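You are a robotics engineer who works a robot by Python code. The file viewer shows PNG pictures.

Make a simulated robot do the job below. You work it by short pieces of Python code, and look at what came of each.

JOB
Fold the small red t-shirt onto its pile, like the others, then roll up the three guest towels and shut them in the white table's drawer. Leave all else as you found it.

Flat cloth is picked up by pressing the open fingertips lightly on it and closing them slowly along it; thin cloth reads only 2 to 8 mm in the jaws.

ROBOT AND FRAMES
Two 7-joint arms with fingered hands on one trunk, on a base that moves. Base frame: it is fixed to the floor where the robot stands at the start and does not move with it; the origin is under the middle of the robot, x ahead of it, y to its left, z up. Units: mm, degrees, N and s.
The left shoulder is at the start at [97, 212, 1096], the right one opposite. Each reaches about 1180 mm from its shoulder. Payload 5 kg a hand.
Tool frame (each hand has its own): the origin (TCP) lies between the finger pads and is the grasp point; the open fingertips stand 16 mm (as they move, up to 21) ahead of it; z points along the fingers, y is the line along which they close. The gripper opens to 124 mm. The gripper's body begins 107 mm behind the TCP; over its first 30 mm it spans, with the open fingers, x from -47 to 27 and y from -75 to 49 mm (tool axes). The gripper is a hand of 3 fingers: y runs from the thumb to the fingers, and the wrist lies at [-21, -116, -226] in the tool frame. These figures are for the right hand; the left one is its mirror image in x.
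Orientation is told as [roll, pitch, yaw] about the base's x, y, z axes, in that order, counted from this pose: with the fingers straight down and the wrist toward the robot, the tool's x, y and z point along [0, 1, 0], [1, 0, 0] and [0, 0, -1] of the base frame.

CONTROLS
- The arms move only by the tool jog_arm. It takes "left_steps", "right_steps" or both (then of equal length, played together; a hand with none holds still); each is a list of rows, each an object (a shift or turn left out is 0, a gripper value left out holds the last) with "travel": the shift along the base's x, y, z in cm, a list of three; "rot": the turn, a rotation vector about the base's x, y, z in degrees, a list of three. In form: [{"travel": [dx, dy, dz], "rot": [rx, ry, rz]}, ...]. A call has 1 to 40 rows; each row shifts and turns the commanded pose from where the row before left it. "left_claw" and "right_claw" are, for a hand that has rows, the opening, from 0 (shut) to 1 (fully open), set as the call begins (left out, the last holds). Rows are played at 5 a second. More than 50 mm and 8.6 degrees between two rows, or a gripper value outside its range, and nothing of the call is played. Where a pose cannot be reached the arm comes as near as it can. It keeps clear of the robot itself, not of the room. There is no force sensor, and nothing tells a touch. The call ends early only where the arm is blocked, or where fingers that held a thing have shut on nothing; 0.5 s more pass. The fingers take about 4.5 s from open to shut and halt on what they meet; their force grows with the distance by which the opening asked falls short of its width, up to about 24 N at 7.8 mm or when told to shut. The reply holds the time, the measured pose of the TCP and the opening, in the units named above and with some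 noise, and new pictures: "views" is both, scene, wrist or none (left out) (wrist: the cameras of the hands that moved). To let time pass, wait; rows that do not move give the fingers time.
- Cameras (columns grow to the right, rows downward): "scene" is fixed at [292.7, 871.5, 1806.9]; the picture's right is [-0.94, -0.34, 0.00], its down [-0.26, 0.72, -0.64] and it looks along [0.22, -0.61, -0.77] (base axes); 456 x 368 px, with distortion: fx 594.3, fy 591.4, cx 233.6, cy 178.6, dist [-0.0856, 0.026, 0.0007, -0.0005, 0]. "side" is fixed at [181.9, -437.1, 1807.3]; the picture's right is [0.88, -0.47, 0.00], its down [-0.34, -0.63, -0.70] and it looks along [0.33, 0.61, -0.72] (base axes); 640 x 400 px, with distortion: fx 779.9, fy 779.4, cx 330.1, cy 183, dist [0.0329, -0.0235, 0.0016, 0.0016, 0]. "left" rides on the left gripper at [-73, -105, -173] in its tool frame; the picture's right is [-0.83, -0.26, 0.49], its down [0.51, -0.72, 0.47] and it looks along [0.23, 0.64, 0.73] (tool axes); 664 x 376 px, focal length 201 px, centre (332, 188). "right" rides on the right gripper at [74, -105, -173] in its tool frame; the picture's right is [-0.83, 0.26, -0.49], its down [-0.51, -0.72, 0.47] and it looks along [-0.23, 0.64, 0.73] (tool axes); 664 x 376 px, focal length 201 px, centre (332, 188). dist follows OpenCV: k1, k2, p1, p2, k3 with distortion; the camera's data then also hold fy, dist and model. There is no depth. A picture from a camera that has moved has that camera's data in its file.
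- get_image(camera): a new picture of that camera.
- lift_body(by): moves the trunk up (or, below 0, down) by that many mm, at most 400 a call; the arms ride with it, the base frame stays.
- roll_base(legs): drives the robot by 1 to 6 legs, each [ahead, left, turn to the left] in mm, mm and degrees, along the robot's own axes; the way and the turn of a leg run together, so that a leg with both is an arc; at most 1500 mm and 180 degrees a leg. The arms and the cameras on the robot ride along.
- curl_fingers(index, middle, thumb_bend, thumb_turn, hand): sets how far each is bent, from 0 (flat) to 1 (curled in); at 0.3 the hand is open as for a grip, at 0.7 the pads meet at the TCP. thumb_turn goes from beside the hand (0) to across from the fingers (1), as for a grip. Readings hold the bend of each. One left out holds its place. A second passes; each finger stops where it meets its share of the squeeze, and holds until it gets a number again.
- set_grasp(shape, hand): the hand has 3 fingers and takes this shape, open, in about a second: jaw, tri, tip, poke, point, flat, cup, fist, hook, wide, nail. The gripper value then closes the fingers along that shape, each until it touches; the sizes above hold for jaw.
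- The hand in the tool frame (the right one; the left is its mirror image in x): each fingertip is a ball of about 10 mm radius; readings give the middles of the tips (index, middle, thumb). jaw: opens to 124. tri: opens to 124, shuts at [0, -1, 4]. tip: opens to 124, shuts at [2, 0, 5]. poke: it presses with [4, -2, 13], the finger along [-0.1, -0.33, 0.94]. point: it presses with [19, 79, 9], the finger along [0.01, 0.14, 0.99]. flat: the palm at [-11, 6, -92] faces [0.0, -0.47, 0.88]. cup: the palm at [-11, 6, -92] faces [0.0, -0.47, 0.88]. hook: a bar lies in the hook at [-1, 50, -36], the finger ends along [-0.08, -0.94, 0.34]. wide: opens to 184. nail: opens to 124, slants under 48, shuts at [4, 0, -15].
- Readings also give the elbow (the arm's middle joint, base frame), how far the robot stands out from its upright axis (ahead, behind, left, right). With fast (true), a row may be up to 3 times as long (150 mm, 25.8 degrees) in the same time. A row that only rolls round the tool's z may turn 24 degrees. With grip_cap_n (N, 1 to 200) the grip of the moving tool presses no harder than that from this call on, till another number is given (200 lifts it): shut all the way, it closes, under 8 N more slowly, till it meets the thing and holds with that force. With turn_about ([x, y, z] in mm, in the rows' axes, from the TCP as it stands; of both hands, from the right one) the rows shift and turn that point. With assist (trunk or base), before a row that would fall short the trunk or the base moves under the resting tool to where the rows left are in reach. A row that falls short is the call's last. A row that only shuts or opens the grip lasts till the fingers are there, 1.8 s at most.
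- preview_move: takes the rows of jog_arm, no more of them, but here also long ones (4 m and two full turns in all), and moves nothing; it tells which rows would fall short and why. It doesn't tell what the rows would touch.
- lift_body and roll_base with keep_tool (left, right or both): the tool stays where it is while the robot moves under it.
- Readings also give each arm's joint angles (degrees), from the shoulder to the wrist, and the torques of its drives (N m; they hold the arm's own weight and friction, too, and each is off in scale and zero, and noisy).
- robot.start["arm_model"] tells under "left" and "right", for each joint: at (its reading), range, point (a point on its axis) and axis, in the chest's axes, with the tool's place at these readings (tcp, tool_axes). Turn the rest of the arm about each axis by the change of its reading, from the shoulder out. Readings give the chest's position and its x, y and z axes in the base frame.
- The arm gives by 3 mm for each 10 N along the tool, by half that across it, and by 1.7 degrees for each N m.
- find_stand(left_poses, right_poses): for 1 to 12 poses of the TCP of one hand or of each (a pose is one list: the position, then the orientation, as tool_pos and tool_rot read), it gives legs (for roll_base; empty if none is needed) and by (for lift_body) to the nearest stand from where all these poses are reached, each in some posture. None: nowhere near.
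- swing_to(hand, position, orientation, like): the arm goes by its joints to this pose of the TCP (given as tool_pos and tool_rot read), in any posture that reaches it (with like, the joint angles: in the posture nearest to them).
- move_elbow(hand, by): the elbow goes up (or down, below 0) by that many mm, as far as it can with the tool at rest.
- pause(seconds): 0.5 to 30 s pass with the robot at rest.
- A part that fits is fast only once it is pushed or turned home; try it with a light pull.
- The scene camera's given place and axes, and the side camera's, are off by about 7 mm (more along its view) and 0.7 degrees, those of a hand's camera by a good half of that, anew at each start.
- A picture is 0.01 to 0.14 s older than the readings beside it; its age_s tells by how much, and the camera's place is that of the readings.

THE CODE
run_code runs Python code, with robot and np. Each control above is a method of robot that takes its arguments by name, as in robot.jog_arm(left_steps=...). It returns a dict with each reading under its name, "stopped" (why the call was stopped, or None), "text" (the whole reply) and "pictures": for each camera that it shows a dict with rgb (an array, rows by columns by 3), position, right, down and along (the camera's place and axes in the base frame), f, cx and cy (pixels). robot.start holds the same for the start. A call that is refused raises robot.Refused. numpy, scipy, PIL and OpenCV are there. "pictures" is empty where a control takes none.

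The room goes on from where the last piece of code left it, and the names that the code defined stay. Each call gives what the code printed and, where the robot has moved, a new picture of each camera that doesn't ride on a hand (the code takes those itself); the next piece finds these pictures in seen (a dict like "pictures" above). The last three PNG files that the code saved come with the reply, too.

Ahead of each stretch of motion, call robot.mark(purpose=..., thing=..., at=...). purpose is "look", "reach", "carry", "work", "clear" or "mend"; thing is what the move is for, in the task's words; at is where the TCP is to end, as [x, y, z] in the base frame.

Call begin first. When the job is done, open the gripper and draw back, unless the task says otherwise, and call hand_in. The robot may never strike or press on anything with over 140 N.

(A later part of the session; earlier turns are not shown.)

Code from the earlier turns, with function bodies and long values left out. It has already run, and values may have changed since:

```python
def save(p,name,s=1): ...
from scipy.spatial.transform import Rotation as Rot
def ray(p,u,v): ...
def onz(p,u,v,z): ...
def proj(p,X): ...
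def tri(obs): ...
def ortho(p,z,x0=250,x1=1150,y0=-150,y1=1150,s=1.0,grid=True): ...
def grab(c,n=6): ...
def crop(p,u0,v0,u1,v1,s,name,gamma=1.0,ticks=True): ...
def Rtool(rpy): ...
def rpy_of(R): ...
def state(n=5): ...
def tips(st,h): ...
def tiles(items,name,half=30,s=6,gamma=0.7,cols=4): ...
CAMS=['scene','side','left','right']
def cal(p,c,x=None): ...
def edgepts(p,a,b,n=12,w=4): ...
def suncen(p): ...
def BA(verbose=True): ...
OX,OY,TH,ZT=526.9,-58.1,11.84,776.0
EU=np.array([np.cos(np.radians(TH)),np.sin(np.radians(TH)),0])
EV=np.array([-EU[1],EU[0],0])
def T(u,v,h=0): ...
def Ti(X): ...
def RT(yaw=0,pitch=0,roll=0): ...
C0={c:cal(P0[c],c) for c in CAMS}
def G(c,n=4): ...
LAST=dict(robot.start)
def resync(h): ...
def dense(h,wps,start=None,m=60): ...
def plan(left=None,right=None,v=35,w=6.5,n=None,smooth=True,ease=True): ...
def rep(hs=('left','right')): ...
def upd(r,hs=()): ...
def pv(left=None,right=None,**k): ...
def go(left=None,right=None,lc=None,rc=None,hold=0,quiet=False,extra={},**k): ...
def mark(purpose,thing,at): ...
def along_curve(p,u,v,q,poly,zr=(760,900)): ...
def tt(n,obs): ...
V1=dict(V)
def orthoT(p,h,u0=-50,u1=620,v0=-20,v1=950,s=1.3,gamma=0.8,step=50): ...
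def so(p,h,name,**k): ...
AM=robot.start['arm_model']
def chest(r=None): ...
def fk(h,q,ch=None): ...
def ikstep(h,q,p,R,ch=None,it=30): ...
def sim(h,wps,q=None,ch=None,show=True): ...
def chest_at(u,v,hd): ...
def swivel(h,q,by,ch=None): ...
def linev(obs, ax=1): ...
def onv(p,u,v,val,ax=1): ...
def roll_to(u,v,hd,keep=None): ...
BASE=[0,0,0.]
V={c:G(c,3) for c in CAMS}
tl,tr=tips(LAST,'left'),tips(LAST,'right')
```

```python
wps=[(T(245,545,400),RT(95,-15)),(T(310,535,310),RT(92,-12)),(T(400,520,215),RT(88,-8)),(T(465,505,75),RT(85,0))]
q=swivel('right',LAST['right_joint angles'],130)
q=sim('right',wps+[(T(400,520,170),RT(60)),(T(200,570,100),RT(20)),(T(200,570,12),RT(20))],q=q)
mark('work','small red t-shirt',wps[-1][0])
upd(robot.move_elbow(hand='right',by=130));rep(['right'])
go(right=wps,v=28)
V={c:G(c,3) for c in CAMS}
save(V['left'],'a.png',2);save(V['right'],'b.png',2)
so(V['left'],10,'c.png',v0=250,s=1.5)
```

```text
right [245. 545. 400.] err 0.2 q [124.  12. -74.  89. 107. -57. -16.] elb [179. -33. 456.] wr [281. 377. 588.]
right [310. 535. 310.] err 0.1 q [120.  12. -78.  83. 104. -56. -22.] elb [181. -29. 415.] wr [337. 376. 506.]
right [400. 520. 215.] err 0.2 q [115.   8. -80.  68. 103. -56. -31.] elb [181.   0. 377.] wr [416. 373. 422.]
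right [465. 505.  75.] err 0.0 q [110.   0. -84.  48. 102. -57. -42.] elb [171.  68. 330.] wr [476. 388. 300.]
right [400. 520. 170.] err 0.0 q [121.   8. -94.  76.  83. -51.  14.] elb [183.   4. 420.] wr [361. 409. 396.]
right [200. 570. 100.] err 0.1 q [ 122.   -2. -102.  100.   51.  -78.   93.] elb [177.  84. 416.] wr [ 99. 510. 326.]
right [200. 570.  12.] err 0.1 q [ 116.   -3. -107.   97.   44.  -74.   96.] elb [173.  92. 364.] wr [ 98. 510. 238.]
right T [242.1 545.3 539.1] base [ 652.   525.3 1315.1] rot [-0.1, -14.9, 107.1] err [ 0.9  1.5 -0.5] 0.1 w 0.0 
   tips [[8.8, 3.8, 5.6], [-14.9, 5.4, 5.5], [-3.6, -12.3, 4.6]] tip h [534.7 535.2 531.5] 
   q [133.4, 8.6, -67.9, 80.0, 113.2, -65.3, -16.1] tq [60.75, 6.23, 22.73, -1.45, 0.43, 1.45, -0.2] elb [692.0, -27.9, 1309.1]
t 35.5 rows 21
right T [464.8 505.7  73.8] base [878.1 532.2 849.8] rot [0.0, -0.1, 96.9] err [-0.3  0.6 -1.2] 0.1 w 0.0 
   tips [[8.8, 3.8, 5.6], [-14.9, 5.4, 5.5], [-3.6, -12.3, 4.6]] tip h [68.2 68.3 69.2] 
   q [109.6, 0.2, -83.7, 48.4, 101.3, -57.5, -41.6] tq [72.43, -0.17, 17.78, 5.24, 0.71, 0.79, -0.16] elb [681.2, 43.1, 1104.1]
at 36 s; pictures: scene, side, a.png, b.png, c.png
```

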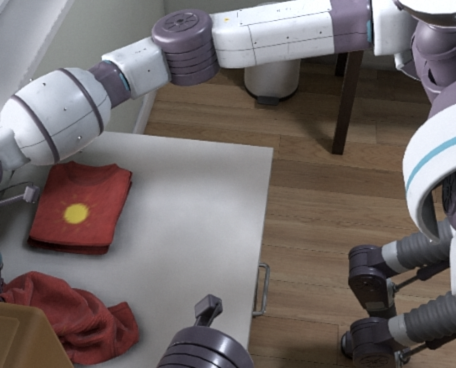

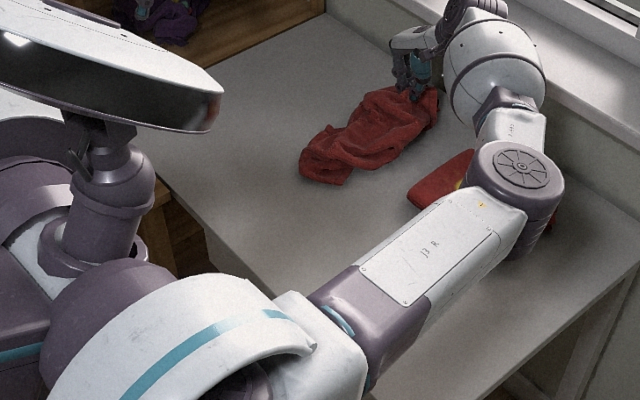

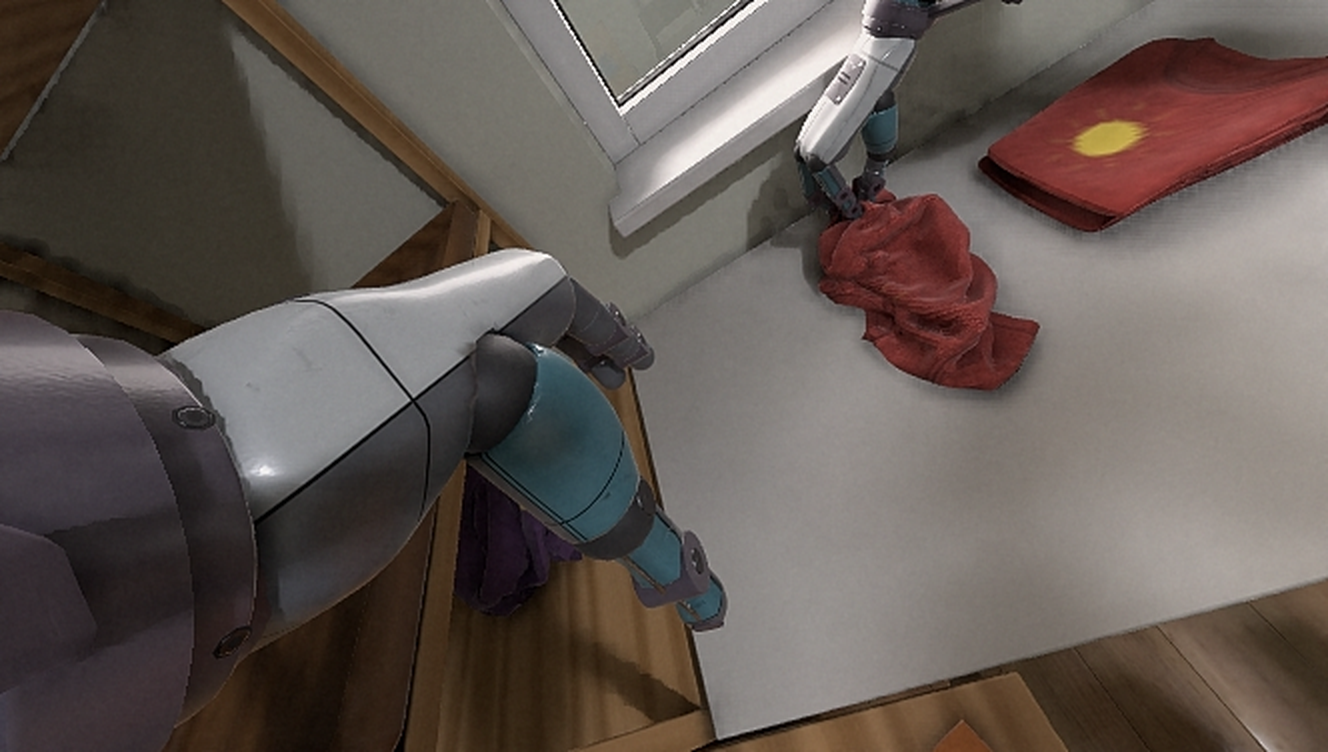

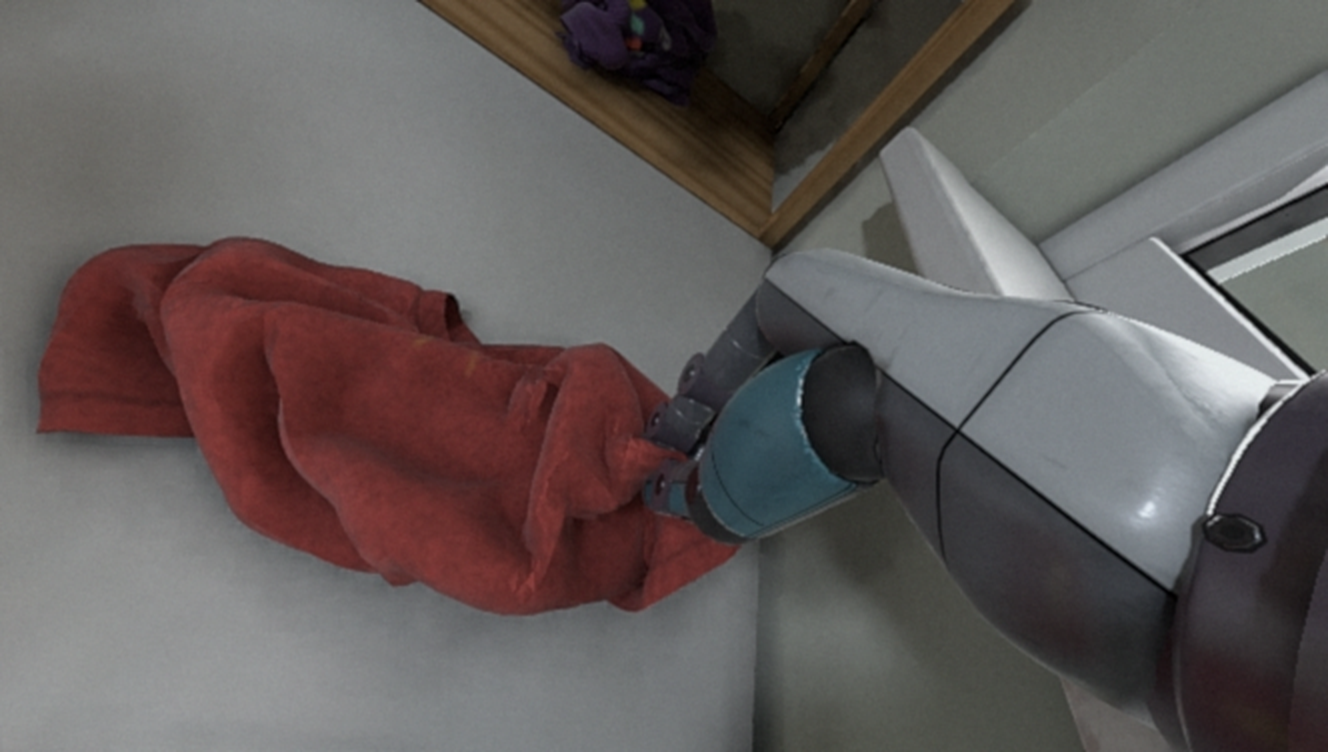

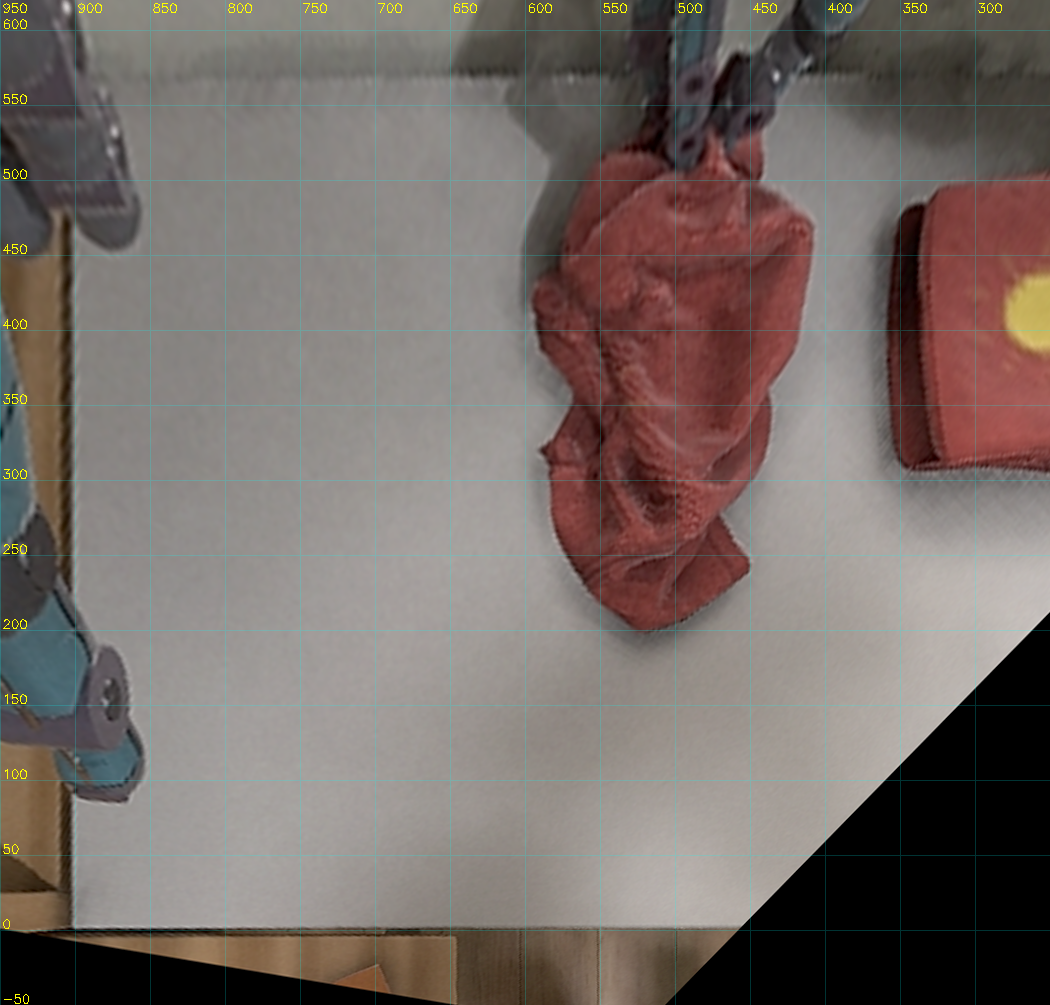

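```python
V={c:G(c,8) for c in CAMS}
crop(V['left'],400,85,530,205,9,'a.png',0.6)
crop(V['side'],290,75,450,195,8,'b.png',0.55)
crop(V['scene'],0,260,150,368,8,'c.png',0.7)
```

```text
at 36 s; pictures: a.png, b.png, c.png
```

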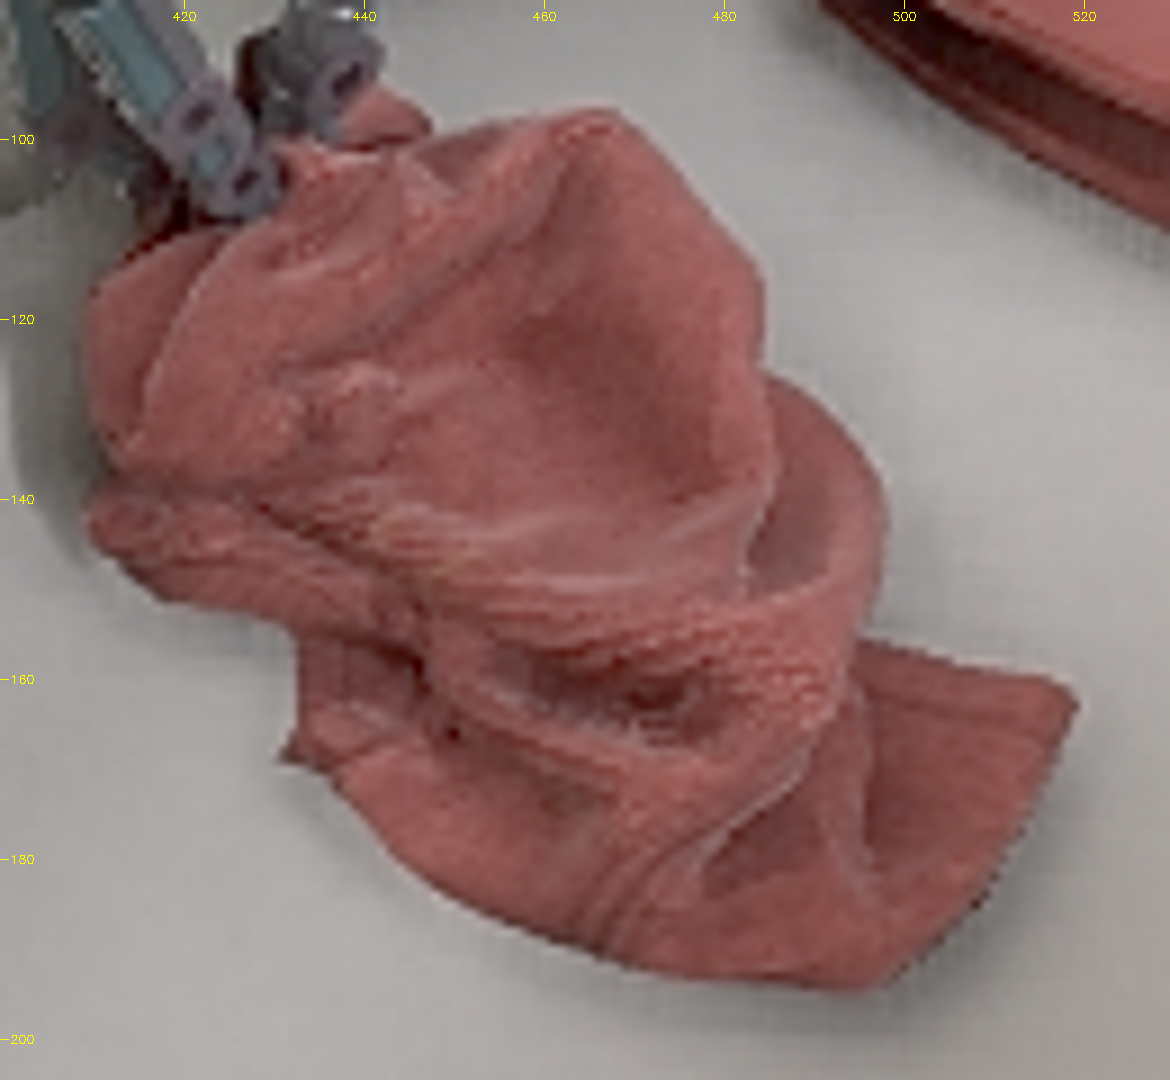

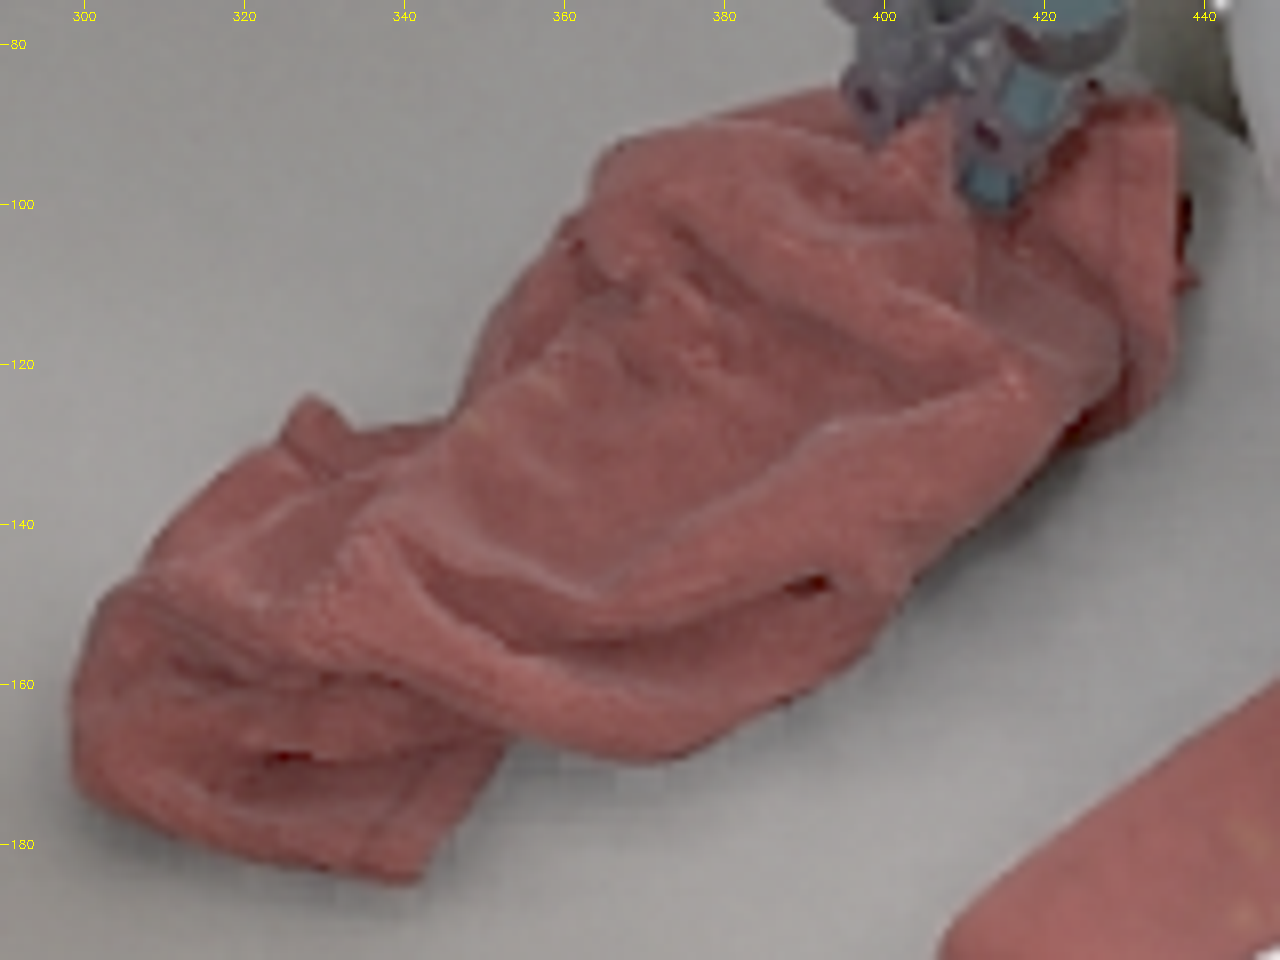

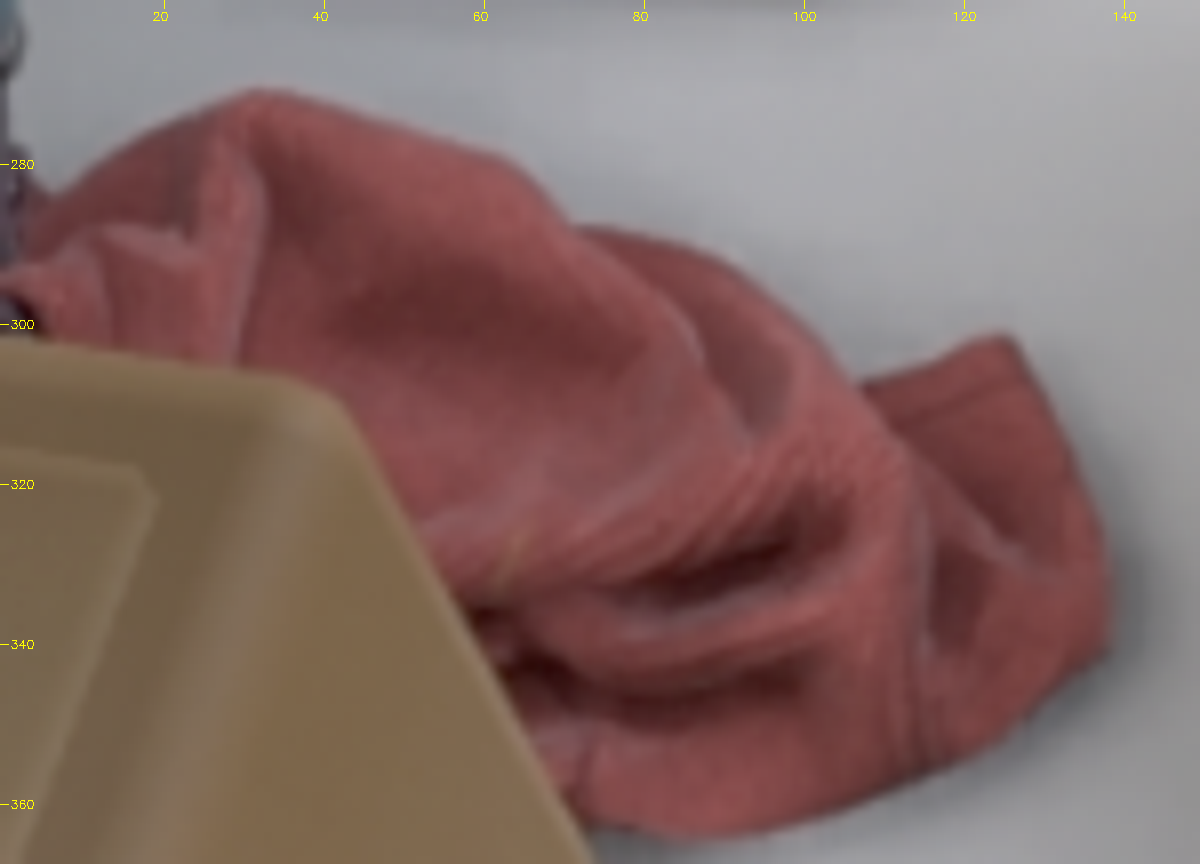

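```python
tt('seam',[('left',466,190),('scene',115,355.5)])
tt('collar',[('left',430.7,168.6),('side',328,124)])
tt('slv tip',[('left',519,163),('scene',125.5,301.5),('side',341.5,184.5)])
tt('collar seam',[('left',438,171),('scene',71.5,360),('side',324,130)])
tt('ridge',[('left',472,173),('scene',102,338),('side',322,148)])
for uv in [(446,181),(456,186),(466,190),(480,193),(496,194)]: print(Ti(onz(V['left'],*uv,ZT+4)).round(0))
for yaw in [-15,-40]:
    sim('right',[(T(440,505,140),RT(75)),(T(255,555,80),RT(yaw)),(T(255,555,12),RT(yaw)),(T(260,520,520),RT(20,-20))])
```

```text
seam [233. 560.  10.] [640.  538.2 785.7] [0.5, 0.5]
collar [324. 589.   9.] [722.9 585.2 785.3] [2.1, 2.1]
slv tip [241. 450.   6.] [670.9 431.4 781.5] [0.6, 0.9, 0.4]
collar seam [308. 581.  10.] [708.9 573.3 785.7] [1.7, 0.9, 0.9]
ridge [261. 534.  21.] [673.3 518.  797. ] [4.0, 2.2, 3.2]
[276. 579.   4.]
[254. 569.   4.]
[236. 558.   4.]
[217. 541.   4.]
[202. 520.   4.]
right [440. 505. 140.] err 0.2 q [115.   6. -87.  63.  95. -54. -18.] elb [181.  22. 372.] wr [431. 388. 365.]
right [255. 555.  80.] err 0.1 q [ 117.   -7. -100.   88.   53.  -96.  115.] elb [167. 129. 381.] wr [138. 564. 306.]
right [255. 555.  12.] err 0.0 q [ 113.   -8. -104.   85.   50.  -92.  116.] elb [161. 135. 344.] wr [138. 564. 238.]
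right [260. 520. 520.] err 0.0 q [145.   8. -80. 101.  61. -86.  78.] elb [137.   2. 620.] wr [ 93. 436. 692.]
right [440. 505. 140.] err 0.2 q [115.   6. -87.  63.  95. -54. -18.] elb [181.  22. 372.] wr [431. 388. 365.]
right [255. 555.  80.] err 0.1 q [ 115.  -13.  -98.   78.   59. -108.  132.] elb [151. 174. 366.] wr [153. 613. 306.]
right [255. 555.  12.] err 0.0 q [ 111.  -14. -102.   75.   56. -104.  133.] elb [143. 180. 330.] wr [153. 613. 238.]
right [260. 520. 520.] err 0.0 q [145.   8. -80. 101.  61. -86.  78.] elb [137.   2. 620.] wr [ 93. 436. 692.]
at 36 s; pictures: none, as the robot has not moved
```

```python
mark('clear','small red t-shirt',T(455,505,130))
go(right=[(T(465,505,75),None)],rc=0.3,hold=0,quiet=True)
mark('reach','small red t-shirt',T(258,561,14))
go(right=[(T(455,507,135),RT(78)),(T(330,545,130),RT(5)),(T(258,561,60),RT(-35))],v=35,w=7.5)
V={c:G(c,4) for c in CAMS}
crop(V['right'],200,100,480,376,4,'a.png',0.6)
crop(V['left'],380,60,560,260,5,'b.png',0.6)
```

```text
t 41.3 rows 19
right T [258.3 561.   59.8] base [664.6 544.  835.8] rot [0.0, -0.3, -23.0] err [ 0.3  0.1 -0.2] 0.3 w 38.1 
   tips [[7.8, 28.1, 5.1], [-15.1, 29.2, 3.3], [0.2, -29.9, 2.4]] tip h [54.8 56.7 57.2] 
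   q [110.2, -12.2, -95.1, 78.0, 50.8, -108.2, 125.5] tq [56.14, -4.07, 20.48, 3.21, -1.0, -0.57, -0.38] elb [635.9, 138.1, 1104.0]
at 41 s; pictures: scene, side, a.png, b.png
```

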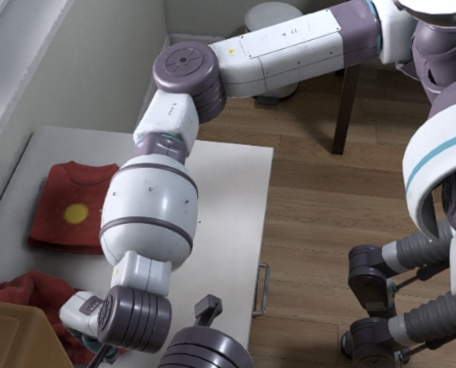

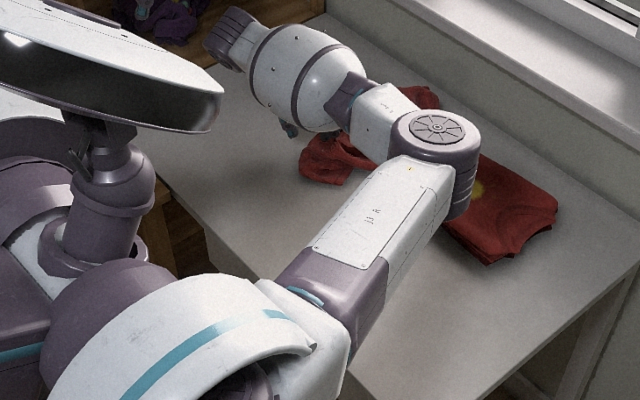

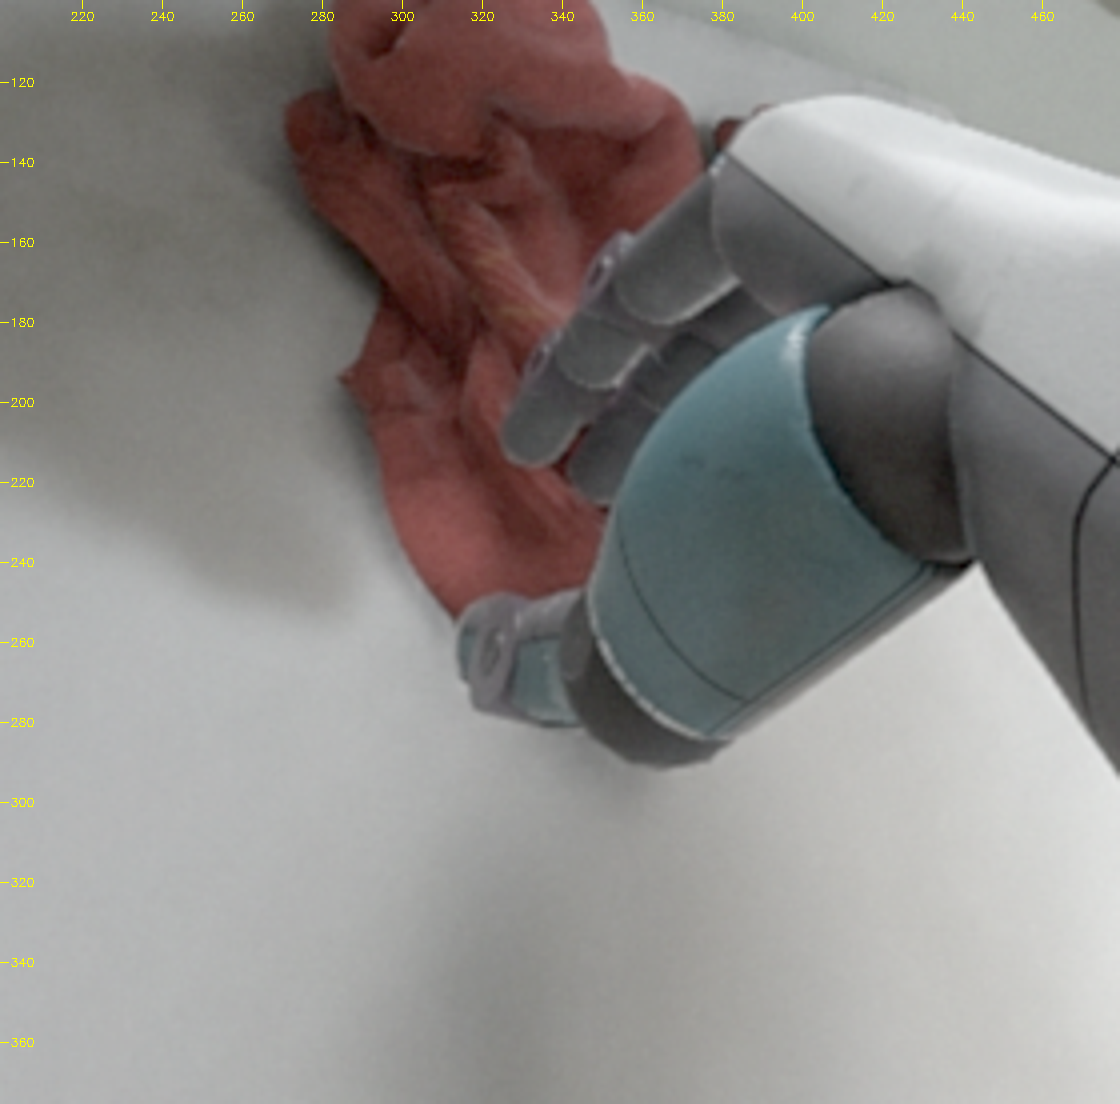

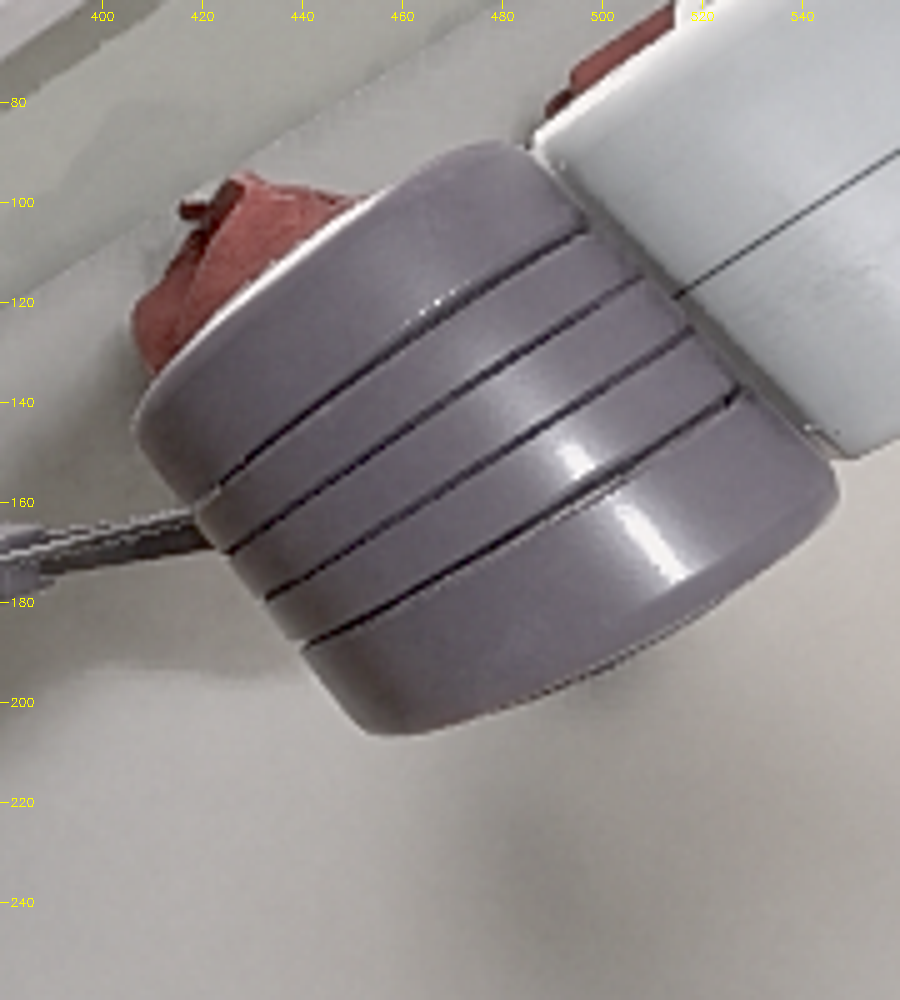

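```python
for uv in [(285,194),(296,220),(300,235),(313,254)]: print(Ti(onz(V['right'],*uv,ZT+8)).round(0))
print(tri([(V['right'],285,194),(V['side'],328,124)]))
def dF(h,tq0):
    x,Rx,pts,ax=fk(h,LAST[h+'_joint angles']);J=np.cross(ax,(x-pts)/1000)
    return -np.linalg.lstsq(J,np.array(LAST[h+'_joint torques'])-tq0,rcond=None)[0].round(1)
go(right=[(T(258,561,19),None)],v=15)
tq0=np.array(LAST['right_joint torques'])
go(right=[(T(258,561,14),None)],v=5);print(dF('right',tq0))
```

```text
[327. 583.   8.]
[292. 575.   8.]
[273. 574.   8.]
[249. 562.   8.]
(array([722.8, 581.5, 790.5]), [0.4, 0.4])
t 42.8 rows 5
right T [258.9 560.5  22.3] base [665.3 543.6 798.3] rot [0.2, -0.4, -22.9] err [ 1.  -0.3  3.3] 0.5 w 37.8 
   tips [[7.8, 28.1, 5.1], [-14.6, 27.2, 3.8], [0.2, -29.9, 2.4]] tip h [17.4 18.6 19.7] 
   q [107.3, -12.5, -96.7, 76.3, 48.3, -106.2, 125.6] tq [45.67, -5.02, 15.78, 4.18, 0.31, 0.46, -0.36] elb [630.0, 138.1, 1081.1]
t 43.7 rows 1
right T [259.  561.   21.9] base [665.3 544.1 797.9] rot [0.2, -0.9, -23.0] err [1.  0.2 7.9] 0.9 w 38.1 
   tips [[9.4, 27.6, 4.9], [-16.3, 27.6, 4.2], [0.2, -29.9, 2.4]] tip h [17.5 18.1 19. ] 
   q [107.9, -12.8, -97.6, 76.0, 48.9, -105.9, 126.1] tq [39.31, -3.94, 12.38, 3.7, 1.29, 1.37, -0.43] elb [629.9, 141.0, 1085.1]
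[-0.2 -1.  10.8]
at 44 s; pictures: scene, side
```

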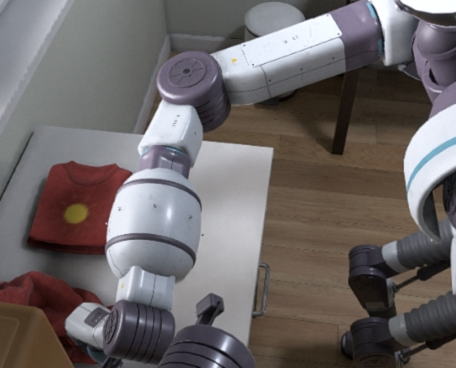

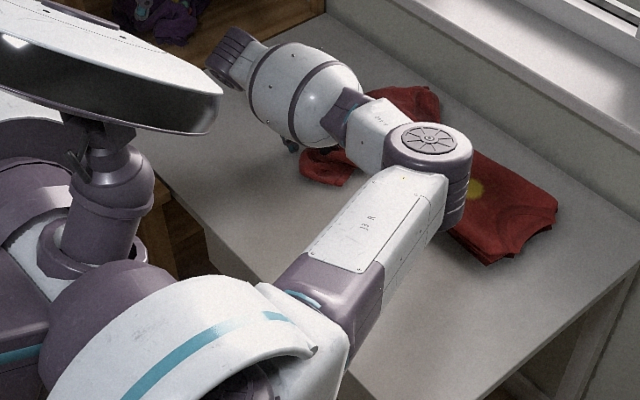

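```python
go(right=[(T(258,561,20),None)],v=8,quiet=True)
go(right=[(T(258,561,20),None)],rc=0,hold=3)
V={c:G(c,3) for c in ['right']}
crop(V['right'],230,130,450,330,5,'a.png',0.6)
```

```text
t 47.6 rows 4
right T [258.3 561.2  22.7] base [664.6 544.2 798.7] rot [0.2, 0.1, -22.9] err [0.3 0.3 2.7] 0.3 w 0.0 
   tips [[7.6, 4.1, 4.8], [-15.1, 4.7, 3.5], [-1.3, -6.2, 4.3]] tip h [17.9 19.1 18.4] 
   q [107.8, -12.5, -97.0, 76.3, 49.3, -105.7, 125.8] tq [48.53, -3.43, 17.53, 4.81, -0.23, 0.15, -0.38] elb [631.0, 138.0, 1084.0]
at 48 s; pictures: scene, side, a.png
```

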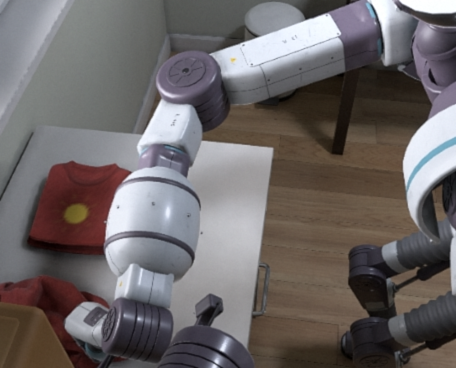

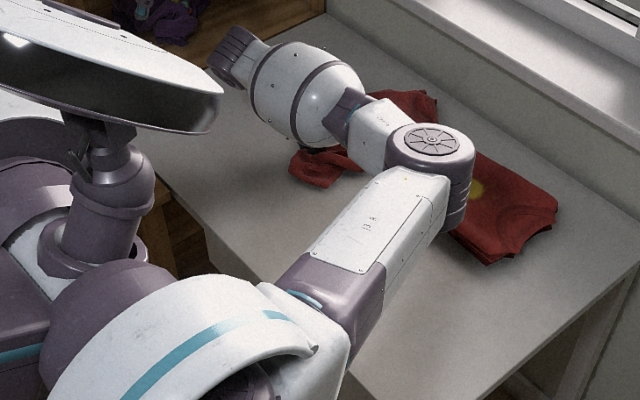

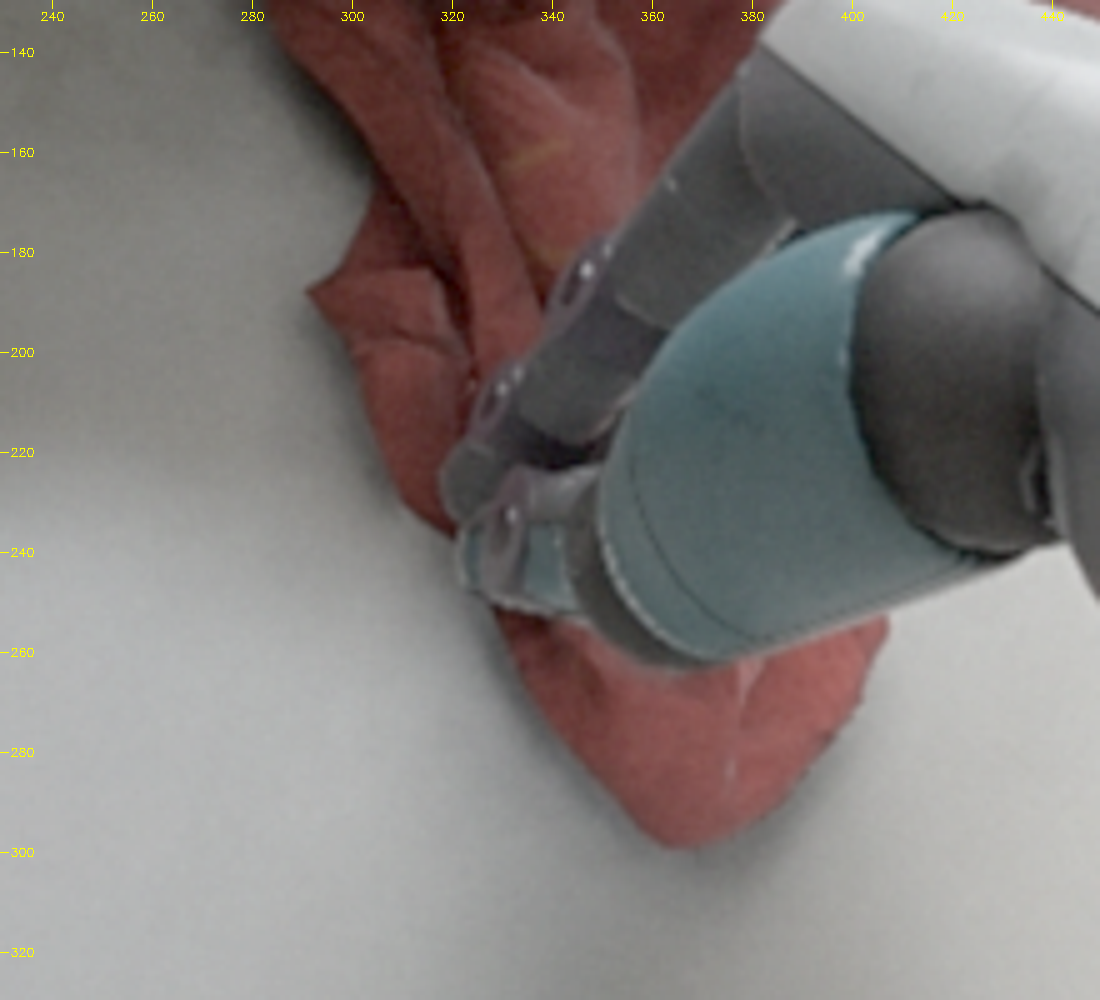

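```python
mark('work','small red t-shirt',T(280,480,540))
go(right=[(T(262,550,110),RT(-25))],v=25)
V={c:G(c,3) for c in ['right']}
crop(V['right'],200,100,480,376,4,'a.png',0.6)
```

```text
t 49.2 rows 6
right T [262.1 550.8 109.7] base [670.4 534.8 885.7] rot [0.1, 0.2, -13.3] err [-0.1  0.8 -0.3] 0.3 w 0.0 
   tips [[7.6, 4.1, 4.8], [-15.5, 2.6, 3.5], [-2.1, -6.5, 4.2]] tip h [104.9 106.2 105.5] 
   q [113.9, -8.2, -92.9, 84.6, 51.4, -106.0, 117.6] tq [55.59, -0.76, 23.3, 2.86, -0.98, -0.36, -0.23] elb [657.1, 110.2, 1135.0]
at 49 s; pictures: scene, side, a.png
```

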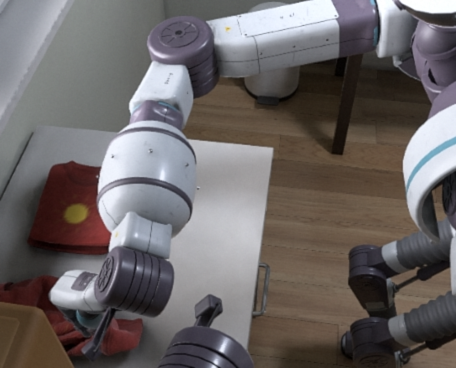

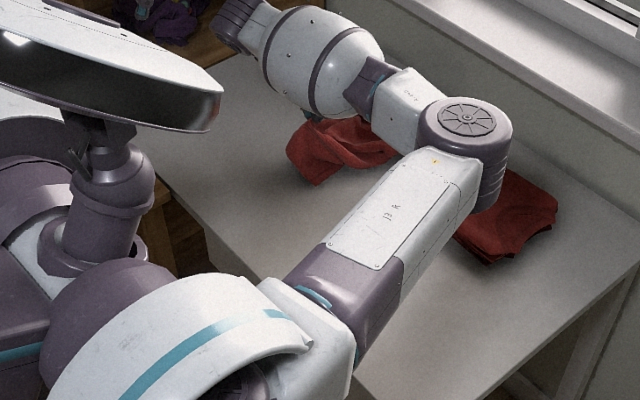

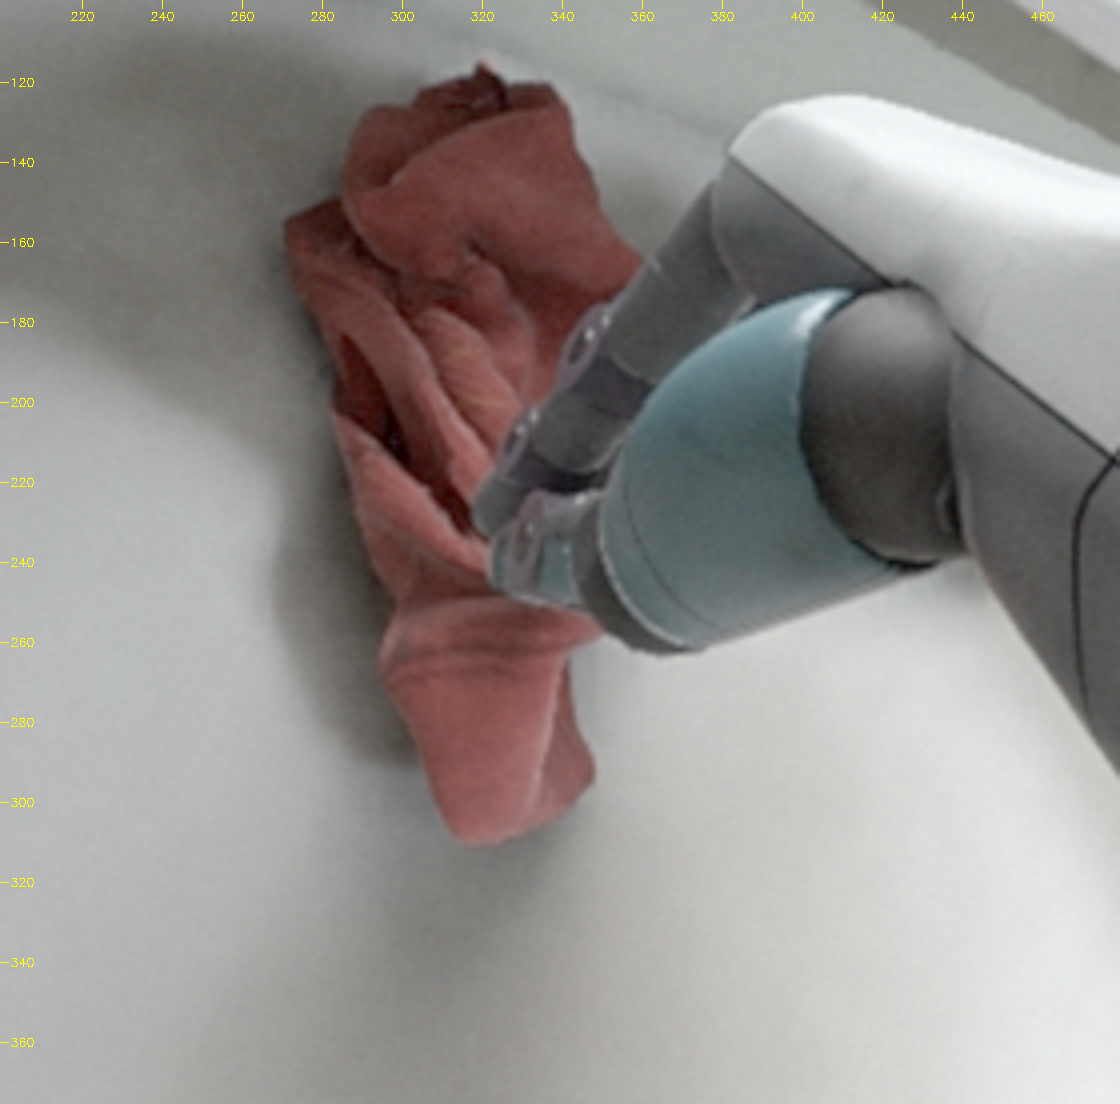

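```python
wps=[(T(295,520,300),RT(0,-8)),(T(280,480,540),RT(35,-20))]
sim('right',wps)
go(right=wps,v=35)
G('left',6)
V={c:G(c,3) for c in CAMS}
save(V['left'],'a.png',2);crop(V['right'],150,150,450,376,4,'b.png',0.7)
crop(V['side'],250,0,450,240,4,'c.png',0.6)
```

```text
right [295. 520. 300.] err 0.0 q [128.   2. -86.  96.  53. -98.  94.] elb [176.  57. 480.] wr [149. 499. 507.]
right [280. 480. 540.] err 0.0 q [137.  15. -71. 103.  63. -78.  59.] elb [155. -61. 563.] wr [140. 356. 712.]
t 52.7 rows 15
right T [280.2 480.9 539. ] base [ 702.5  470.1 1315. ] rot [0.0, -19.8, 47.0] err [ 0.  1. -1.] 0.3 w 0.0 
   tips [[9.3, 6.7, 5.3], [-16.3, 5.3, 3.6], [-0.7, -7.2, 2.7]] tip h [536.3 537.4 534. ] 
   q [137.9, 15.4, -71.8, 102.4, 63.5, -77.4, 58.8] tq [53.87, 4.99, 22.59, -5.69, -1.29, 0.8, -0.21] elb [690.0, -85.9, 1340.7]
at 53 s; pictures: scene, side, a.png, b.png, c.png
```

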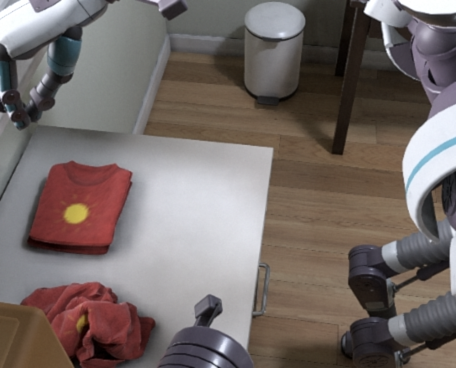

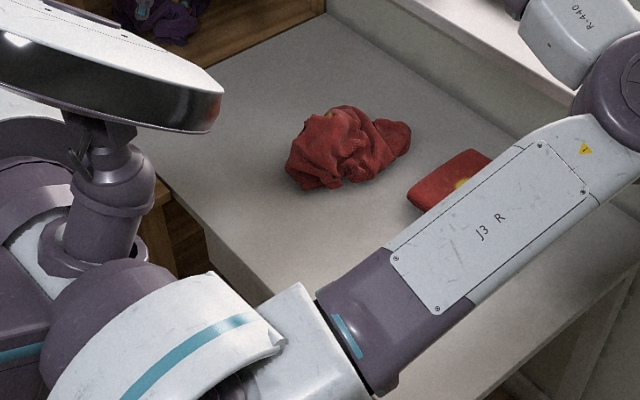

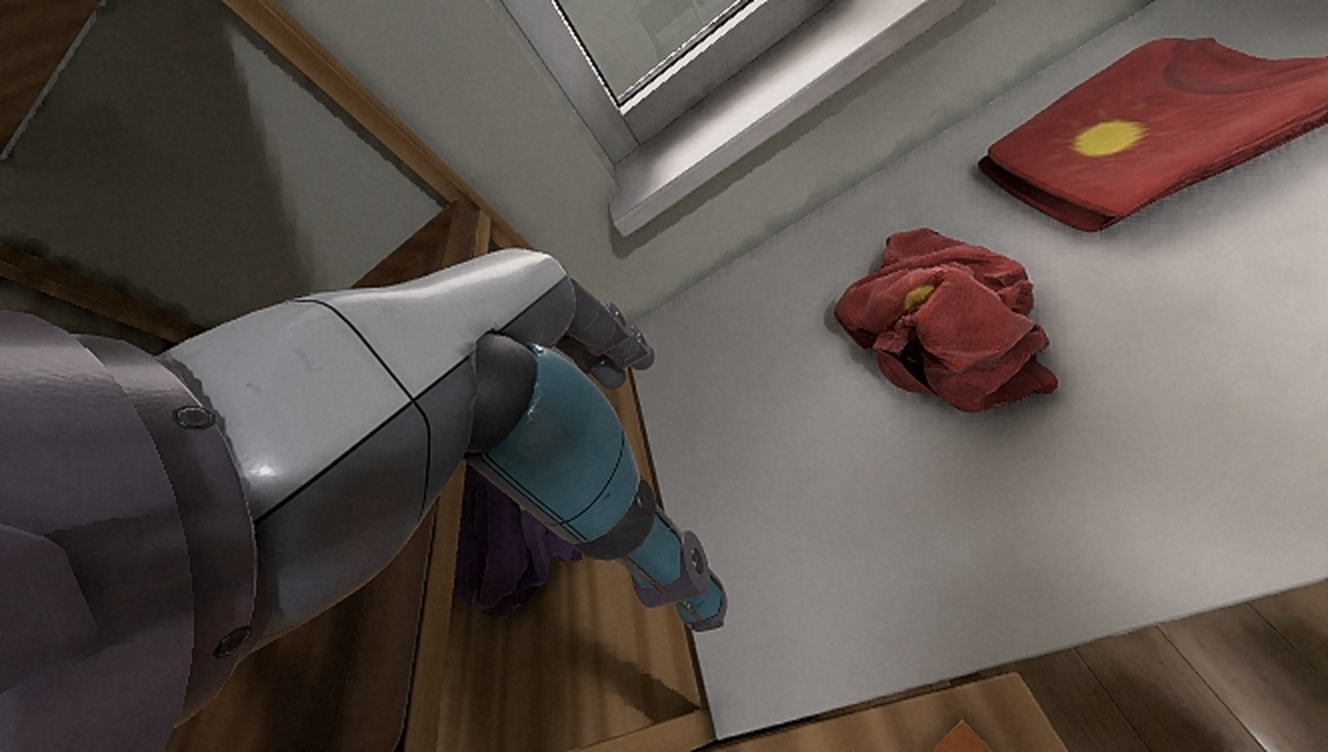

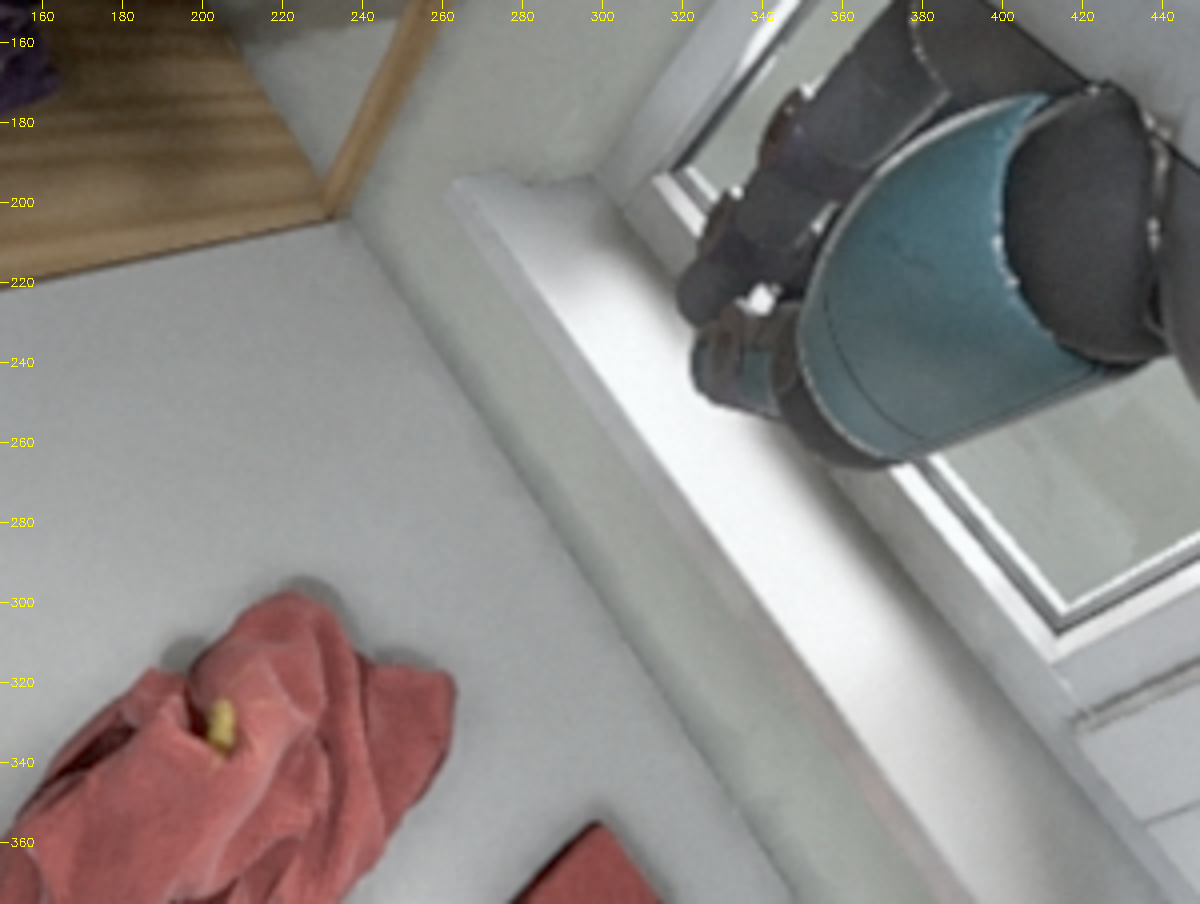

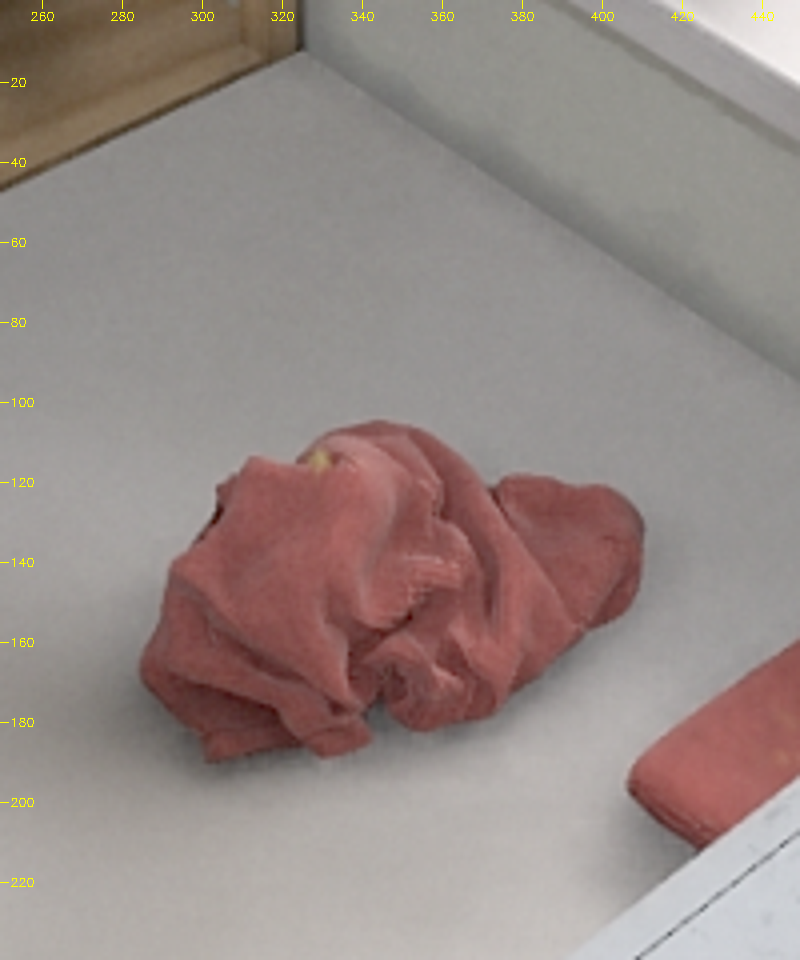

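```python
V={c:G(c,8) for c in CAMS}
crop(V['left'],408,105,538,215,9,'a.png',0.55)
crop(V['side'],275,95,420,200,8,'b.png',0.55)
crop(V['scene'],15,270,165,368,8,'c.png',0.7)
```

```text
at 53 s; pictures: a.png, b.png, c.png
```

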